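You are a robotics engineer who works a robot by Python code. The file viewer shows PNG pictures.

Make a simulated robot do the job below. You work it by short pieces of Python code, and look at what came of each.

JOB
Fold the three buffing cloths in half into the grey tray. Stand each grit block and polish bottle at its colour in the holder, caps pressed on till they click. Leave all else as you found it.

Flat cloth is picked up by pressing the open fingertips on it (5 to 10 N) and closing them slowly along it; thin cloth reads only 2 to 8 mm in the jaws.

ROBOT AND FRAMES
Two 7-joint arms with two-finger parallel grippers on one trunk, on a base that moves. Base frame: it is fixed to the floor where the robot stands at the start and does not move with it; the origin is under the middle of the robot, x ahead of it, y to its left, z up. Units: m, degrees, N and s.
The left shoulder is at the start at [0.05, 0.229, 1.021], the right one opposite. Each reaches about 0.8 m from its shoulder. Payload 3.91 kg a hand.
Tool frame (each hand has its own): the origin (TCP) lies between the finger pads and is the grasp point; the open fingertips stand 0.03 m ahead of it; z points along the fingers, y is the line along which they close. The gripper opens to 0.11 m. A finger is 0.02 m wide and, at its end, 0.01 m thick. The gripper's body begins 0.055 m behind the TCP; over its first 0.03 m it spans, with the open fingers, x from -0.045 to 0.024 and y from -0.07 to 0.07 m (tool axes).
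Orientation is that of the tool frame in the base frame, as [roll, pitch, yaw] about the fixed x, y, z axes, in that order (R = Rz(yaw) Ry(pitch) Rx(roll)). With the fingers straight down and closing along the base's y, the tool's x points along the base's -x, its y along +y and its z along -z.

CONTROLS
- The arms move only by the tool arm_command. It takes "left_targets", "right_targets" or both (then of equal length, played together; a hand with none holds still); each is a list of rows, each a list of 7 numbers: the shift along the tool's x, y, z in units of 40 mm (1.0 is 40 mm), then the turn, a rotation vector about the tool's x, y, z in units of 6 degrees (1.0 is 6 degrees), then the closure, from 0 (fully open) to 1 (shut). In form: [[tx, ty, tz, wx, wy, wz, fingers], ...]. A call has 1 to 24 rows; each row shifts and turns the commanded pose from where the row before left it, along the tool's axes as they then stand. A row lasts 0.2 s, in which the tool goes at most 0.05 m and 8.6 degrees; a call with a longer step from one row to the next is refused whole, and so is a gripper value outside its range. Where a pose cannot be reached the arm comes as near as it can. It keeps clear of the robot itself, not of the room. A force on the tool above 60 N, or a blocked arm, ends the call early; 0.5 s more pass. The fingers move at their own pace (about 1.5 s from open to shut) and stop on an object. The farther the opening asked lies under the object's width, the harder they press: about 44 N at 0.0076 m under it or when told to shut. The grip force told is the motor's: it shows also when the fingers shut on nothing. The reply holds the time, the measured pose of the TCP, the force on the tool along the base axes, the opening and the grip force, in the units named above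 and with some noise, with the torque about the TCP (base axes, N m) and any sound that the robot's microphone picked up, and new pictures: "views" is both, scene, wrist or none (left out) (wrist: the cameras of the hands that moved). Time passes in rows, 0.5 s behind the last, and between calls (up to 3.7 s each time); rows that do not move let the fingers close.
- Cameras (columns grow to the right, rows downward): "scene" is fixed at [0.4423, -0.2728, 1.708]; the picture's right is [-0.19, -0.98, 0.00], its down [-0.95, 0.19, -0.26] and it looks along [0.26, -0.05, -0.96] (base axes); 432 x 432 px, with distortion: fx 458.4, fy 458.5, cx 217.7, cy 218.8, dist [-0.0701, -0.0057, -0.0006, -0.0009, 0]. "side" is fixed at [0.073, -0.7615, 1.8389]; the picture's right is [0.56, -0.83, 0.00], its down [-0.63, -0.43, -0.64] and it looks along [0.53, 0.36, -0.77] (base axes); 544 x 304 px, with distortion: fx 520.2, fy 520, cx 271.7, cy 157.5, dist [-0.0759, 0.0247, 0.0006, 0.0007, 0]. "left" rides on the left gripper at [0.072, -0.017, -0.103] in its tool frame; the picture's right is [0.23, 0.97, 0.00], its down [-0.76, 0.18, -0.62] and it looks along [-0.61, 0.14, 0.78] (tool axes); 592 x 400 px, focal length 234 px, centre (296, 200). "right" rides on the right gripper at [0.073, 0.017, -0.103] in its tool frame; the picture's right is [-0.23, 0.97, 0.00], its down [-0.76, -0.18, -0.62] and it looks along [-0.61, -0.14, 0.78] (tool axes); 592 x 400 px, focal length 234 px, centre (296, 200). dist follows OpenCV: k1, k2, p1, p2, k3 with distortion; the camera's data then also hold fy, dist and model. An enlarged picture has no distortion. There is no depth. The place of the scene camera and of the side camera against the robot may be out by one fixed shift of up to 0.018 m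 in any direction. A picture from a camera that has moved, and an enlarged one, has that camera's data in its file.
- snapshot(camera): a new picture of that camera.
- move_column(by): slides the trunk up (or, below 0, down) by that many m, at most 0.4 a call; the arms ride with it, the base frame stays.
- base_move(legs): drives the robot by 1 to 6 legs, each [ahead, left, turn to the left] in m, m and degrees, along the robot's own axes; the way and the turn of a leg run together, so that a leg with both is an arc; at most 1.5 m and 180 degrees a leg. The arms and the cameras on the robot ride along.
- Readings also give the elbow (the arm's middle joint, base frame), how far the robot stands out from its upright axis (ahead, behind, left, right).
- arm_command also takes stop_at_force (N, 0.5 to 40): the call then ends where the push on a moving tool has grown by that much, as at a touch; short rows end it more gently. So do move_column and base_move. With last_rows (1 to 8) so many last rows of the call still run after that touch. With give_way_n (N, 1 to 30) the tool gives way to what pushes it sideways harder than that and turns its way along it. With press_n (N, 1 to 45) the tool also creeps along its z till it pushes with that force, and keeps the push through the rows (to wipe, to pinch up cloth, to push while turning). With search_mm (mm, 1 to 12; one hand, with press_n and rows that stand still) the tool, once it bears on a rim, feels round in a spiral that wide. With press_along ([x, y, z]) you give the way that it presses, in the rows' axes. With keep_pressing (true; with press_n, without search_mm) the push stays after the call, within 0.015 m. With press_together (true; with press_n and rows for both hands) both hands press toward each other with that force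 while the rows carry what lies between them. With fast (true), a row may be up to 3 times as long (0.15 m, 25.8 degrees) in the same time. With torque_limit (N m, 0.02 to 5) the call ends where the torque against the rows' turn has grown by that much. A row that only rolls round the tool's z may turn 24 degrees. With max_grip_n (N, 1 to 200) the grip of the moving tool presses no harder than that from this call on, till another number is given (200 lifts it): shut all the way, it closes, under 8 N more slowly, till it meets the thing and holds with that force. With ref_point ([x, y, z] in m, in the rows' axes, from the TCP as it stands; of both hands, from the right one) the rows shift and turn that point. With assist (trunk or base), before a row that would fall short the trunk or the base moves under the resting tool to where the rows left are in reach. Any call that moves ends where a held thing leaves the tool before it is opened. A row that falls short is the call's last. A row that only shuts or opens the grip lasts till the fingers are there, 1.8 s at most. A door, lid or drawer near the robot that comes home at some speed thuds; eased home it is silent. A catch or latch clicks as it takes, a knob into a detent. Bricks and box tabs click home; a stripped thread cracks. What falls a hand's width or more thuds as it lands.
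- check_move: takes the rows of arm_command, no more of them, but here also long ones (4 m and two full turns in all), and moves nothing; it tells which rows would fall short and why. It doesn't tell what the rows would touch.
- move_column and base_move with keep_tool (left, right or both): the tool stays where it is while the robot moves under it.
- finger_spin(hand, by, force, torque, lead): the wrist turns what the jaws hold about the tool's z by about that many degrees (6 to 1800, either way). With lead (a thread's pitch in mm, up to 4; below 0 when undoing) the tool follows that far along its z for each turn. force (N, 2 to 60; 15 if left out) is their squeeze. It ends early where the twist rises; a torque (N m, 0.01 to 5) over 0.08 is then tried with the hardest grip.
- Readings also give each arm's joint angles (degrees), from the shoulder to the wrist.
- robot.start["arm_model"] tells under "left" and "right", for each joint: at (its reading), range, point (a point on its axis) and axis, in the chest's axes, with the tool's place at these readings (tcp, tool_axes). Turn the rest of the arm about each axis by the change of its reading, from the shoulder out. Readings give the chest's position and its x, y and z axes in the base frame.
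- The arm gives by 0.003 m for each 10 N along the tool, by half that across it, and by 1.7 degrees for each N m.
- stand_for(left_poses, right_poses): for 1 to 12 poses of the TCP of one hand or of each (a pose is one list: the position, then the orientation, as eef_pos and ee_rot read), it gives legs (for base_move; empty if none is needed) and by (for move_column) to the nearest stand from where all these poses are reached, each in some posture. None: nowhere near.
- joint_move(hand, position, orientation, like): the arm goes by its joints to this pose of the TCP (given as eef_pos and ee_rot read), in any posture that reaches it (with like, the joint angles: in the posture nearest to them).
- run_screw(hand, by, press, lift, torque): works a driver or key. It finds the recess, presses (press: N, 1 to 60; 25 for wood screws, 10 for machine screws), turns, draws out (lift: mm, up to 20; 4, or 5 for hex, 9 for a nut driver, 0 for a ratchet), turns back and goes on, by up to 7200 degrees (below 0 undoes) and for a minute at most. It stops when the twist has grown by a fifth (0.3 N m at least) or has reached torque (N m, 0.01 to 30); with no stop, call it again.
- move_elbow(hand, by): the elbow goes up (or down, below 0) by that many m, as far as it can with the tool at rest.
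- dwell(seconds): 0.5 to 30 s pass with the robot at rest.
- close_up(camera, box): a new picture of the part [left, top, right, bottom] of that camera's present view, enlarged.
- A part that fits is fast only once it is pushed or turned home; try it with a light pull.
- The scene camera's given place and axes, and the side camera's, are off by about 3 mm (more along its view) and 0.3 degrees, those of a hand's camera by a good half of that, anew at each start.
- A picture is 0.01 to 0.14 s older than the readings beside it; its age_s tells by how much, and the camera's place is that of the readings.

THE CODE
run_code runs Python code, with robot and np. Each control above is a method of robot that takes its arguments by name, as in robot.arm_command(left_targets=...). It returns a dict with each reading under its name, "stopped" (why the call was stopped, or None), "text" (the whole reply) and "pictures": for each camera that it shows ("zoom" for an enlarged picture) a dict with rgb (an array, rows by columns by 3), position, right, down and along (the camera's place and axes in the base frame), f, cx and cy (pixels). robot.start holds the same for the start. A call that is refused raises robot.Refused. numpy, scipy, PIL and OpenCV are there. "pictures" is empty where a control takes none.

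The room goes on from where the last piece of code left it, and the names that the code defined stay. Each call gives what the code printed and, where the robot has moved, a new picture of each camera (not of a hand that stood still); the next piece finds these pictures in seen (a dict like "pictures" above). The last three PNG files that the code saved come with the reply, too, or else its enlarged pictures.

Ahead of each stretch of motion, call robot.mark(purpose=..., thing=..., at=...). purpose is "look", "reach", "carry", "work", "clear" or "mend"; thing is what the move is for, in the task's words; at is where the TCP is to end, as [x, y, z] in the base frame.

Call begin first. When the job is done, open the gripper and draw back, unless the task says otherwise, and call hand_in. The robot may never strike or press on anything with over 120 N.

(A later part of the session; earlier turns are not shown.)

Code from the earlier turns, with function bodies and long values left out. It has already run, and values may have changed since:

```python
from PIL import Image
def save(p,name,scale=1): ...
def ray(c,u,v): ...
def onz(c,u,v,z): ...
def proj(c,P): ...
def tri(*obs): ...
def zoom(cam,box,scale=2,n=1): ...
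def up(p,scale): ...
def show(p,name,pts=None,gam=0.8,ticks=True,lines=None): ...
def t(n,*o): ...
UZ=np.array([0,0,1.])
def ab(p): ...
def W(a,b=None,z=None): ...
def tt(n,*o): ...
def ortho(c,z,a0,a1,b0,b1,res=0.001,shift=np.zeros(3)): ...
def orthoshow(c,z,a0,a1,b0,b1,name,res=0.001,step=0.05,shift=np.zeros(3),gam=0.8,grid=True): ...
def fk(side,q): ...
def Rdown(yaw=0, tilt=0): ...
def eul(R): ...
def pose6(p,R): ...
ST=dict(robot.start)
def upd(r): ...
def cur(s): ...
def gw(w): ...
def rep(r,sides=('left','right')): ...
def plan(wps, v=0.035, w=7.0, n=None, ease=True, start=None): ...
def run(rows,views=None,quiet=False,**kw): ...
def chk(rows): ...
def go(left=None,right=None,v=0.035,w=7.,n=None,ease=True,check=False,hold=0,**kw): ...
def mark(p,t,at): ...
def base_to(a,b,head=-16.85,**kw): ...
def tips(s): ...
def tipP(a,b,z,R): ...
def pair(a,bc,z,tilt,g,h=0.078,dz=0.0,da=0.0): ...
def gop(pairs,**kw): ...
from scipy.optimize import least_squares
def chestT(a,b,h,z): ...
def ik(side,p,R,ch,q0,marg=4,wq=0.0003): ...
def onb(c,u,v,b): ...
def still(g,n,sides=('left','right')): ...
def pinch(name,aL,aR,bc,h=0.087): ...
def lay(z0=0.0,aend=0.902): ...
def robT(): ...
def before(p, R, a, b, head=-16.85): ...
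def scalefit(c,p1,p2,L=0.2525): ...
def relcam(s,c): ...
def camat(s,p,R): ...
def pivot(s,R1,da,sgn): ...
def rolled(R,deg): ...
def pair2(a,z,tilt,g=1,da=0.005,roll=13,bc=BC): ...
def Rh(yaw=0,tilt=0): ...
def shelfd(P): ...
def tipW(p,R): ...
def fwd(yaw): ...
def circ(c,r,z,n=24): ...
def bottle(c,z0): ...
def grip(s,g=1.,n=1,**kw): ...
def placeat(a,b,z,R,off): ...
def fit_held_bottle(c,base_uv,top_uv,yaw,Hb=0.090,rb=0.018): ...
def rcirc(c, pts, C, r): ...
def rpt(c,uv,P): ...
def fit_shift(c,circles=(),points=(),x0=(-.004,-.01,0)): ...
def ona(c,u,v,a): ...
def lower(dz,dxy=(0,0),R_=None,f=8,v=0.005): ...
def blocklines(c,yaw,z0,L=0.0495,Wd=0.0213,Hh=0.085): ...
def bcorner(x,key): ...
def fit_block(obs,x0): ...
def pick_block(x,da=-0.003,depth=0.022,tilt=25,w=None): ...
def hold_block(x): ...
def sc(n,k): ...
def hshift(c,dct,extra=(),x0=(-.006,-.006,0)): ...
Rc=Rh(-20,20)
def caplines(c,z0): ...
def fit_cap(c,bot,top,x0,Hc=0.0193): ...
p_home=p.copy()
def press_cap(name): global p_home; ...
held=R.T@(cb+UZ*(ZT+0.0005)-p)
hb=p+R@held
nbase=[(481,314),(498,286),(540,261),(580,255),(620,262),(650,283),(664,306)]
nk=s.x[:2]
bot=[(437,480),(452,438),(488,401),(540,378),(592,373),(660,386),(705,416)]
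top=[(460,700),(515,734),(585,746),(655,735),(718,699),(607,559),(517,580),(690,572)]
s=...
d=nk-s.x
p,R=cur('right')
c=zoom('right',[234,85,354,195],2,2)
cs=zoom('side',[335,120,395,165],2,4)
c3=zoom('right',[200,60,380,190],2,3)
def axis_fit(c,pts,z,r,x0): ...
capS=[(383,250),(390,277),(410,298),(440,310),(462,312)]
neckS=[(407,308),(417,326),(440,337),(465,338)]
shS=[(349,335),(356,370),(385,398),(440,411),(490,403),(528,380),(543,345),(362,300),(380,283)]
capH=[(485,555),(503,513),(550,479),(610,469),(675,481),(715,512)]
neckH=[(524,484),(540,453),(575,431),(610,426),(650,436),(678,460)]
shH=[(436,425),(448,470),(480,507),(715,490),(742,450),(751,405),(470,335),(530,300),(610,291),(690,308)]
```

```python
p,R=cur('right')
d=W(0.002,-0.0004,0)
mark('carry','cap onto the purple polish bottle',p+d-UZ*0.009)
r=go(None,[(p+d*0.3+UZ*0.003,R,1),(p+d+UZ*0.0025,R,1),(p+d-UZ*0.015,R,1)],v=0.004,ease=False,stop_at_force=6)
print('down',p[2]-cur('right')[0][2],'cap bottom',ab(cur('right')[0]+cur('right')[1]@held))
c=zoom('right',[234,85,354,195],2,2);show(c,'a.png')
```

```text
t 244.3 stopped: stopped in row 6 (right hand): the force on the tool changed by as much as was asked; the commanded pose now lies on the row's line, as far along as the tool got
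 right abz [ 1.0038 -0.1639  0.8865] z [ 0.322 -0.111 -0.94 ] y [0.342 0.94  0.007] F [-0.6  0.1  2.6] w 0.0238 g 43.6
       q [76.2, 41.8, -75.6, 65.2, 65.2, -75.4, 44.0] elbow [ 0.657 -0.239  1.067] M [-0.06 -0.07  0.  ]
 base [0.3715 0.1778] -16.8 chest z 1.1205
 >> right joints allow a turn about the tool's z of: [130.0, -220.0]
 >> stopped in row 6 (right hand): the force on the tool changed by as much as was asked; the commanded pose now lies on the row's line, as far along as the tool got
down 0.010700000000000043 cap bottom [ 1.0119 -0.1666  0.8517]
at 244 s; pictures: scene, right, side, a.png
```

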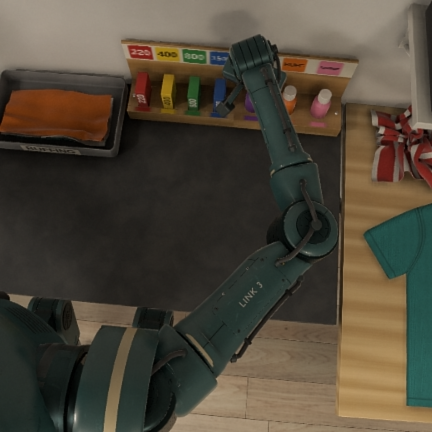

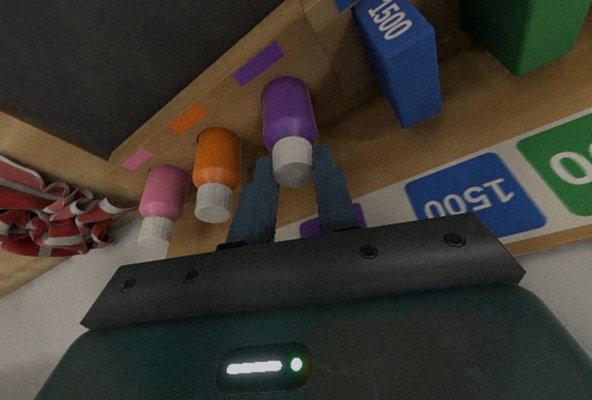

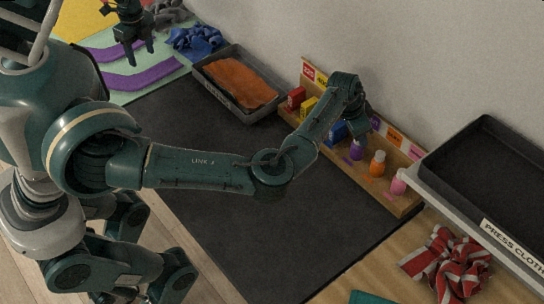

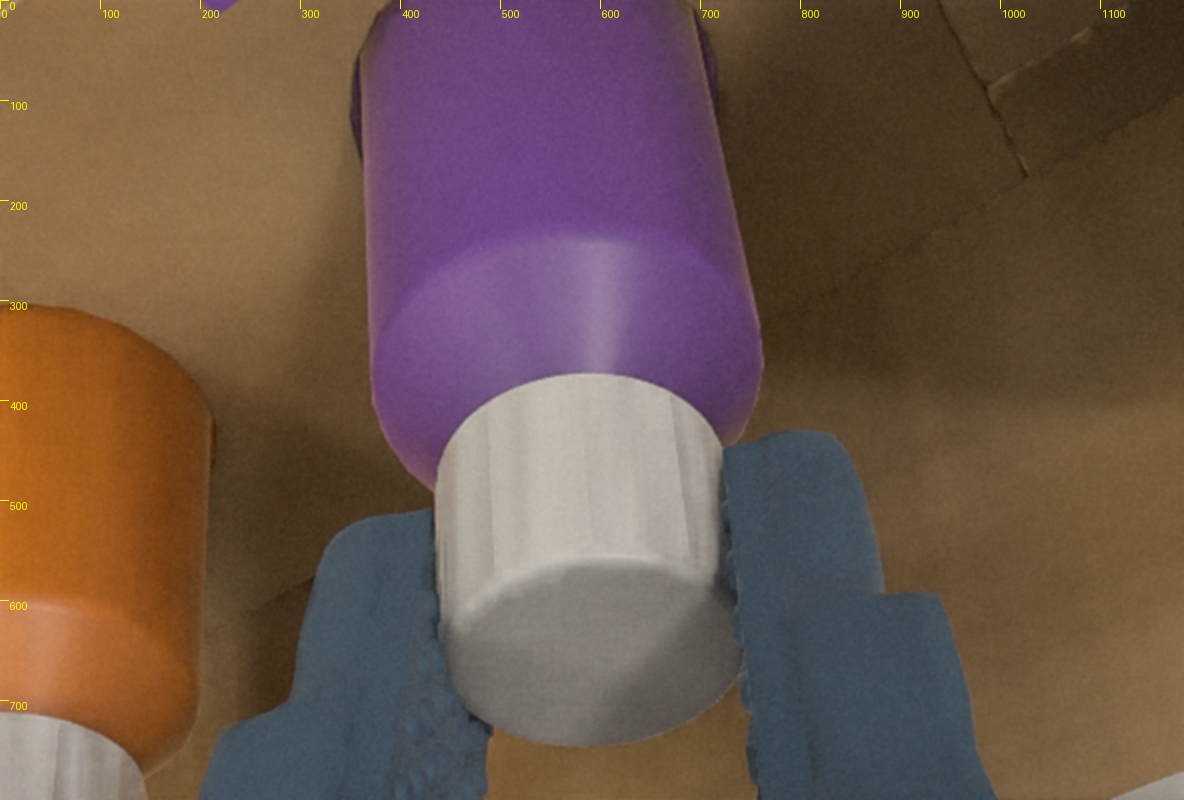

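```python
press_cap('purple')
```

```text
t 246.1 stopped: None
 right abz [ 1.0038 -0.1638  0.8849] z [ 0.337 -0.112 -0.935] y [0.344 0.939 0.011] F [-3.2 -1.1 30. ] w 0.0238 g 43.9
       q [75.4, 41.8, -75.2, 65.1, 64.4, -74.4, 44.2] elbow [ 0.656 -0.239  1.064] M [-0.15  0.06  0.  ]
 base [0.3715 0.1778] -16.8 chest z 1.1208
 >> right joints allow a turn about the tool's z of: [130.0, -220.0]
 >> heard: snap
sank 0.0015999999999999348
t 247.4 stopped: None
 right abz [ 1.0038 -0.1644  0.8914] z [ 0.321 -0.114 -0.94 ] y [0.343 0.939 0.003] F [-0.6  0.1 -1.1] w 0.0238 g 43.8
       q [76.3, 41.8, -74.7, 65.5, 64.7, -76.5, 43.9] elbow [ 0.657 -0.239  1.068] M [-0.06 -0.07  0.  ]
 base [0.3715 0.1778] -16.8 chest z 1.1208
 >> right joints allow a turn about the tool's z of: [130.0, -220.0]
[-0.69, 0.39, -1.0] [ 0.0001 -0.0006  0.0065]
at 247 s; pictures: scene, right, side, a.png, b.png
```

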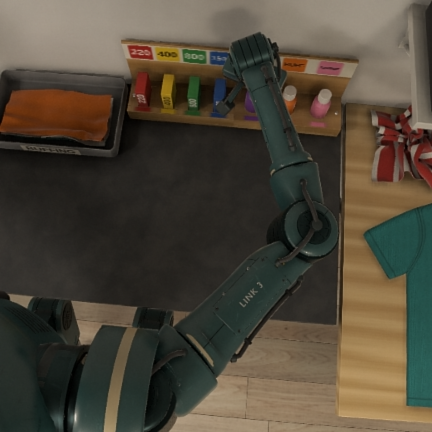

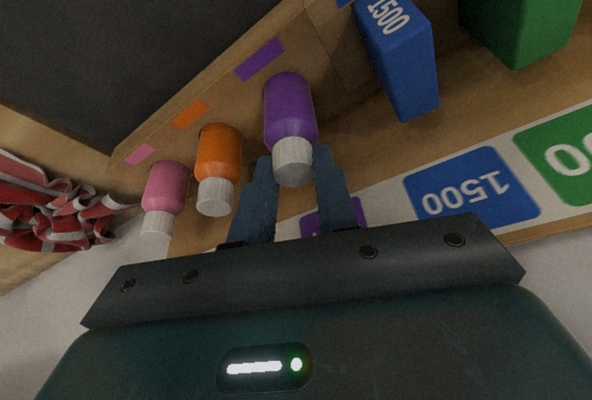

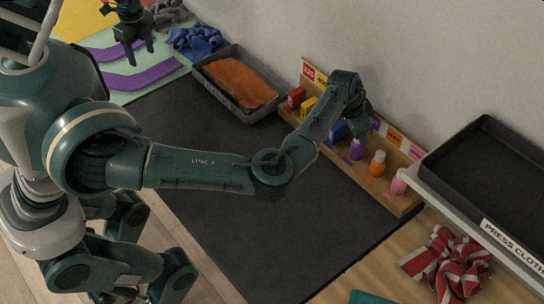

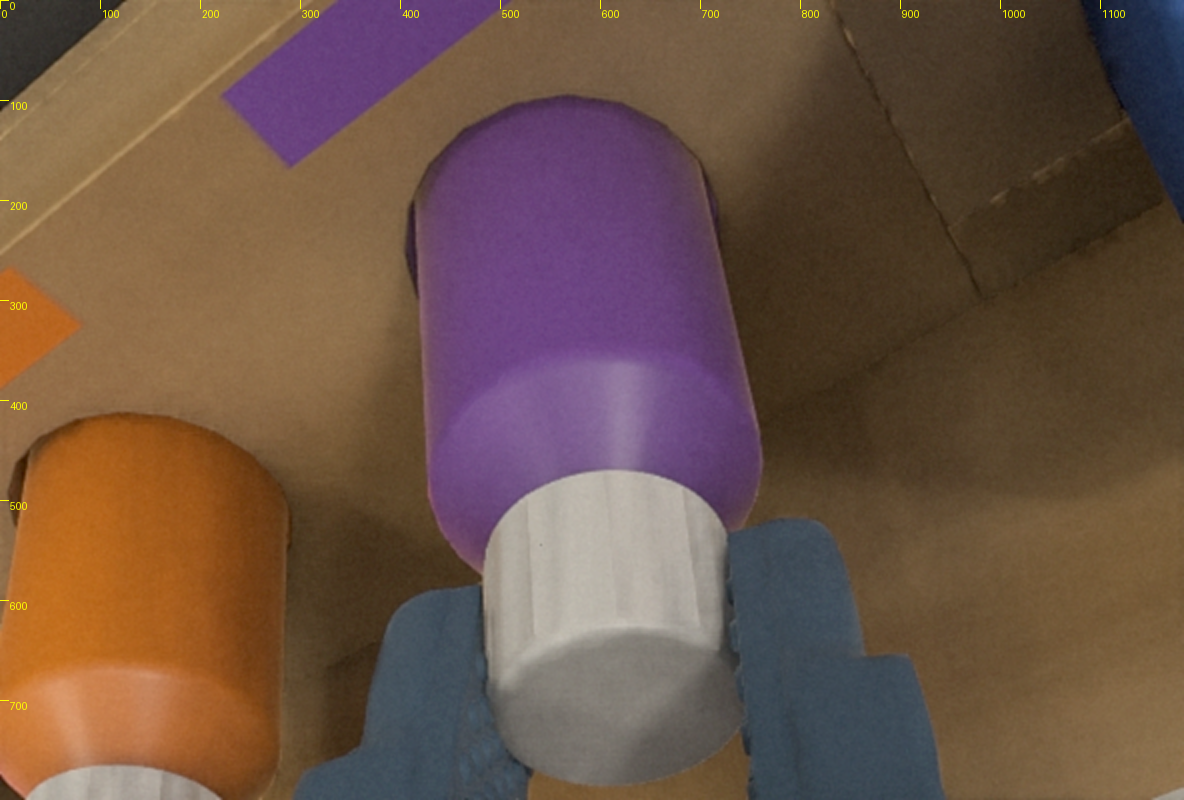

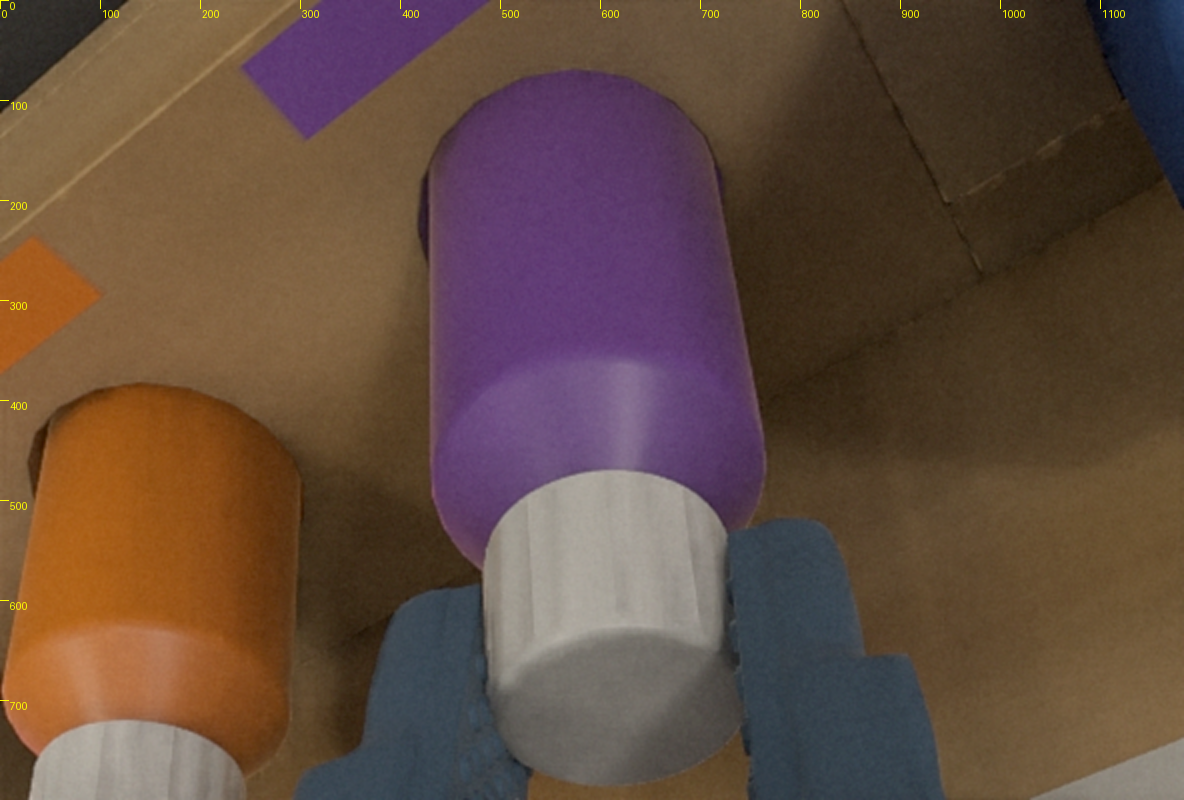

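```python
p,R=cur('right')
mark('carry','purple polish bottle back on the floor of its hole',p_home)
r=go(None,[(p-UZ*0.007,R,1)],n=2,hold=1)
p,R=cur('right')
assert abs(p[2]-p_home[2])<0.0015 and abs(ST['right_force'][2])<6
g=gw(0.04)
end=W(0.78,-0.19,0.95)
mark('clear','capped purple polish bottle',end)
grip('right',g,1,quiet=True)
r=go(None,[(p-0.035*R[:,2],Rc,g),(W(0.94,-0.162,0.942),Rc,g*0.8),(end,Rc,0.0)],v=0.035)
c=zoom('scene',[115,25,365,145],2,3);show(c,'a.png')
c=zoom('side',[270,50,440,225],2,3);show(c,'b.png')
c=zoom('scene',[0,55,135,170],2,3);show(c,'c.png')
```

```text
t 248.1 stopped: None
 right abz [ 1.0039 -0.1645  0.8856] z [ 0.323 -0.113 -0.94 ] y [0.343 0.939 0.005] F [-0.8  0.2 -0.7] w 0.0238 g 43.8
       q [75.7, 41.6, -74.7, 65.2, 64.4, -75.8, 43.9] elbow [ 0.657 -0.238  1.065] M [-0.02 -0.1   0.01]
 base [0.3715 0.1778] -16.8 chest z 1.1209
 >> right joints allow a turn about the tool's z of: [130.0, -220.0]
t 251.0 stopped: None
 right abz [ 0.78   -0.1888  0.9509] z [ 0.32  -0.116 -0.94 ] y [0.344 0.939 0.002] F [-0.3  0.  -0.4] w 0.1102 g 0.0
       q [73.0, 81.7, -70.0, 123.6, 72.2, -84.4, 62.1] elbow [ 0.482 -0.351  1.109] M [-0.01 -0.06  0.01]
 base [0.3715 0.1778] -16.8 chest z 1.1209
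 >> right joints allow a turn about the tool's z of: [110.0, -230.0]
at 251 s; pictures: scene, right, side, a.png, b.png, c.png
```

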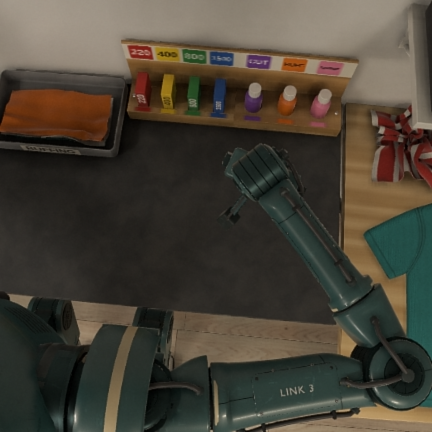

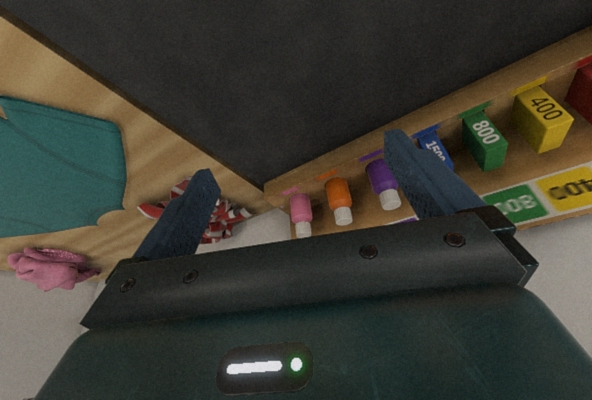

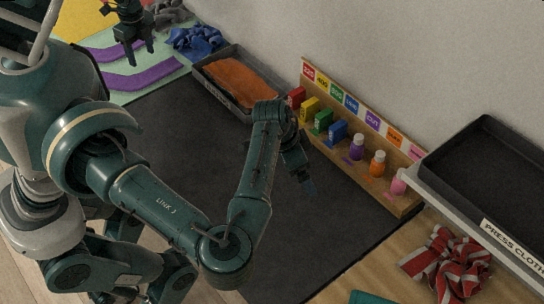

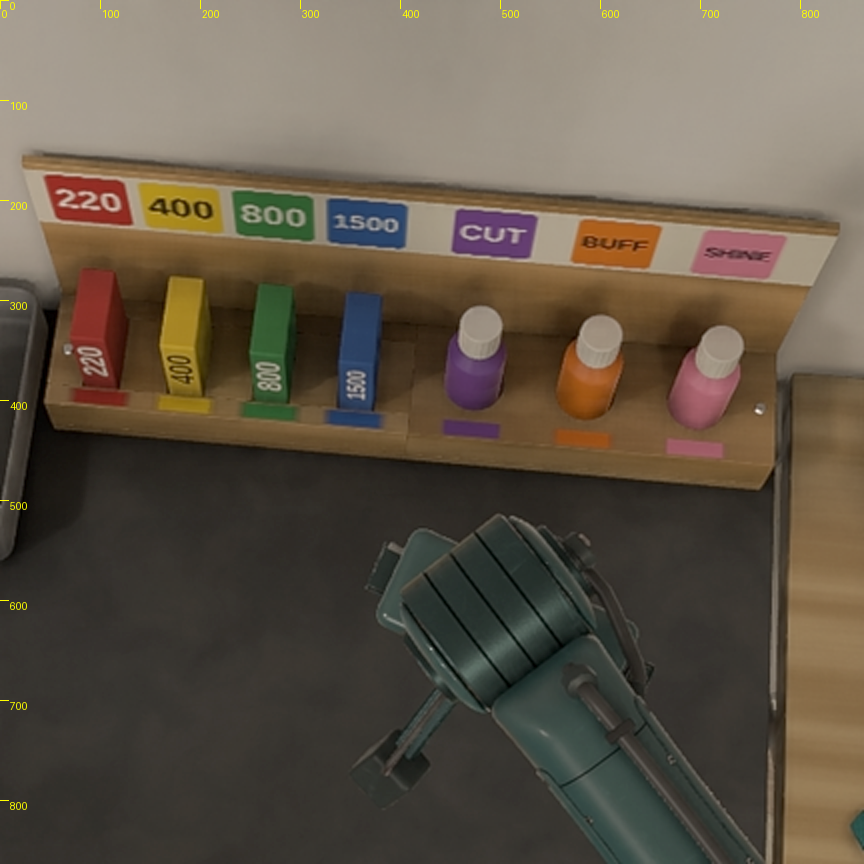

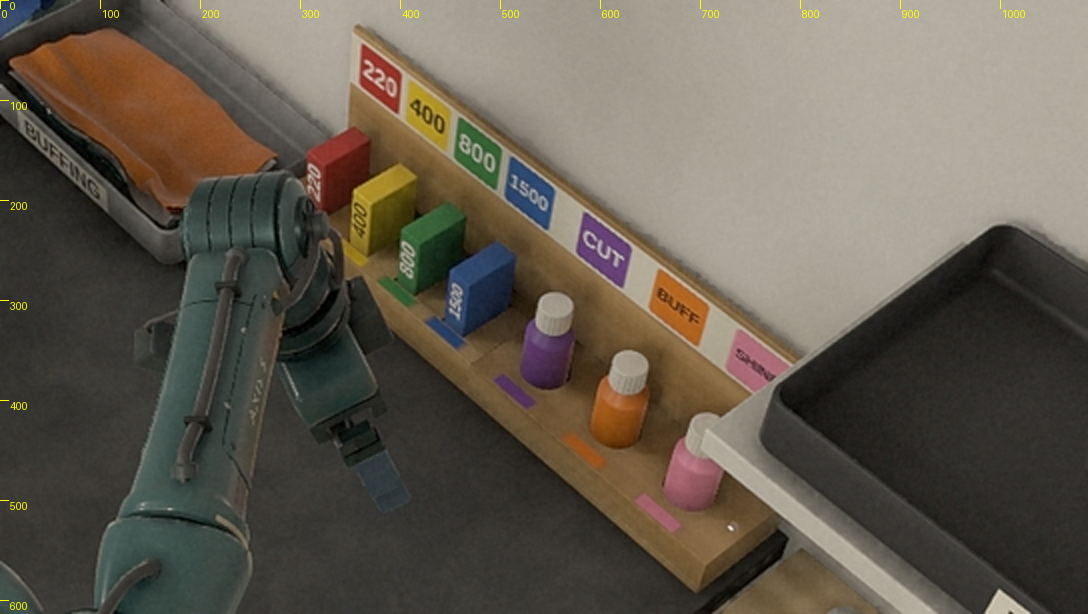

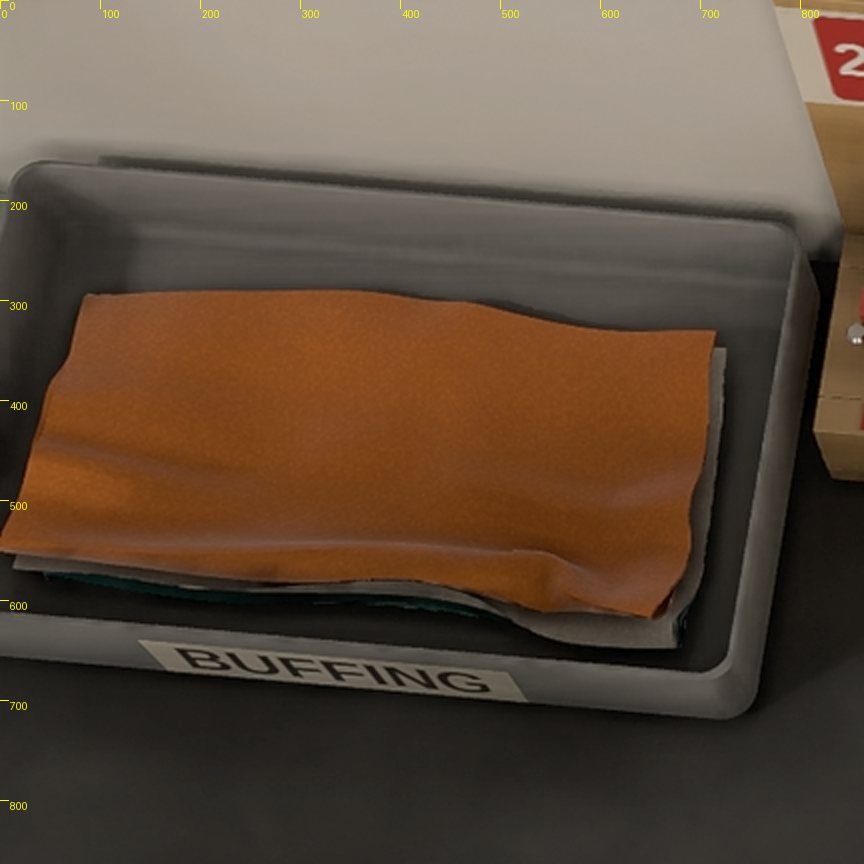

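```python
for cam,nm in (('scene','a.png'),('side','b.png')):
    a0=robot.start['pictures'][cam]['rgb'];a1=robot.snapshot(camera=cam)['pictures'][cam]['rgb']
    im=np.concatenate([a0,a1],1 if cam=='scene' else 0)
    Image.fromarray(np.asarray(im,np.uint8)).resize((int(im.shape[1]*1.6),int(im.shape[0]*1.6)),Image.LANCZOS).save(nm)
c=zoom('side',[180,35,300,130],2,3);show(c,'c.png',gam=0.6)
print(ST['left_width'],ST['right_width'])
```

```text
0.0592 0.1102
at 251 s; pictures: a.png, b.png, c.png
```

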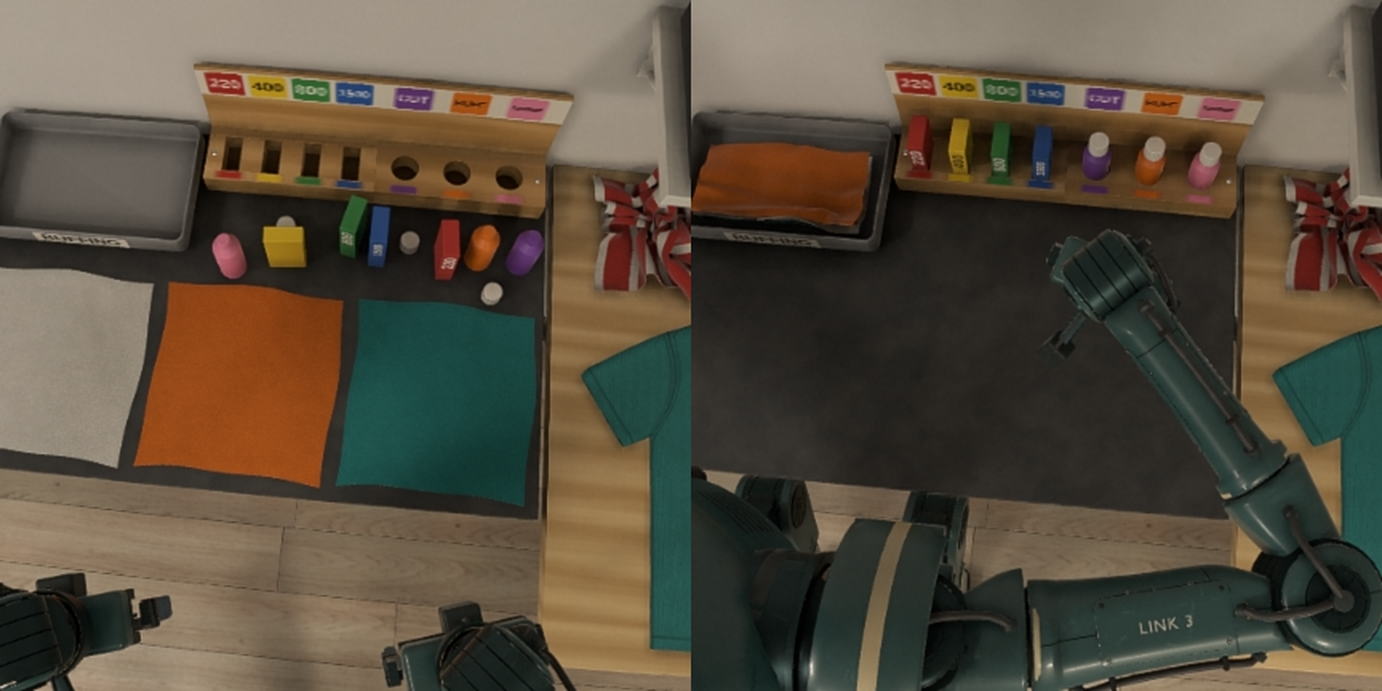

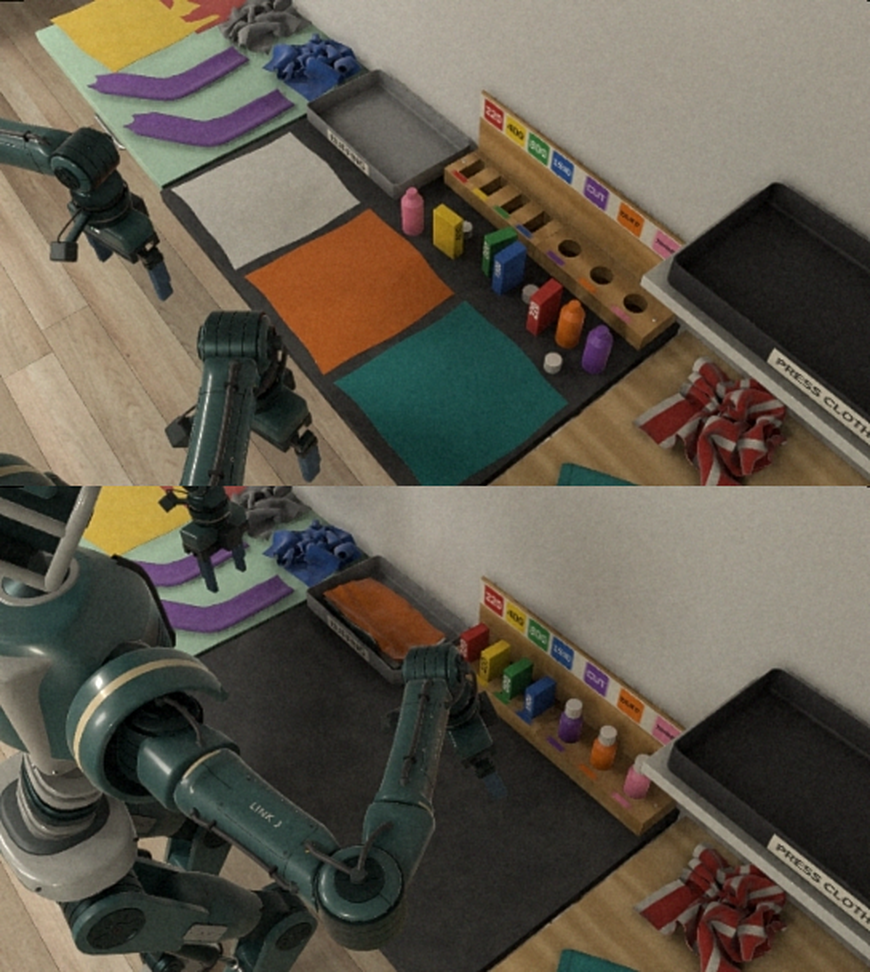

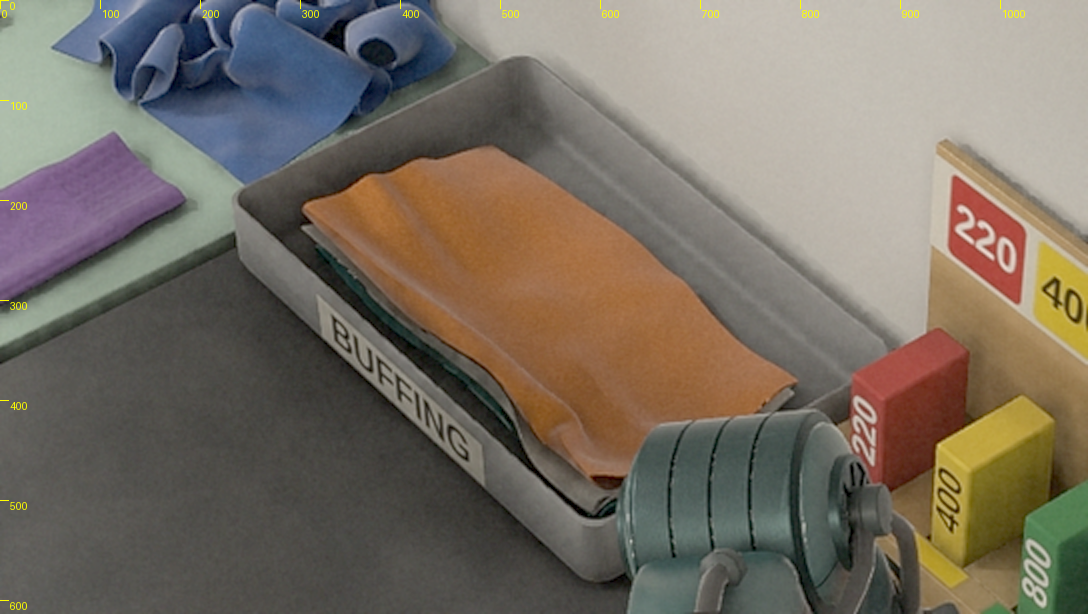

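Request:
hand_in()

```text
Handed in.
```

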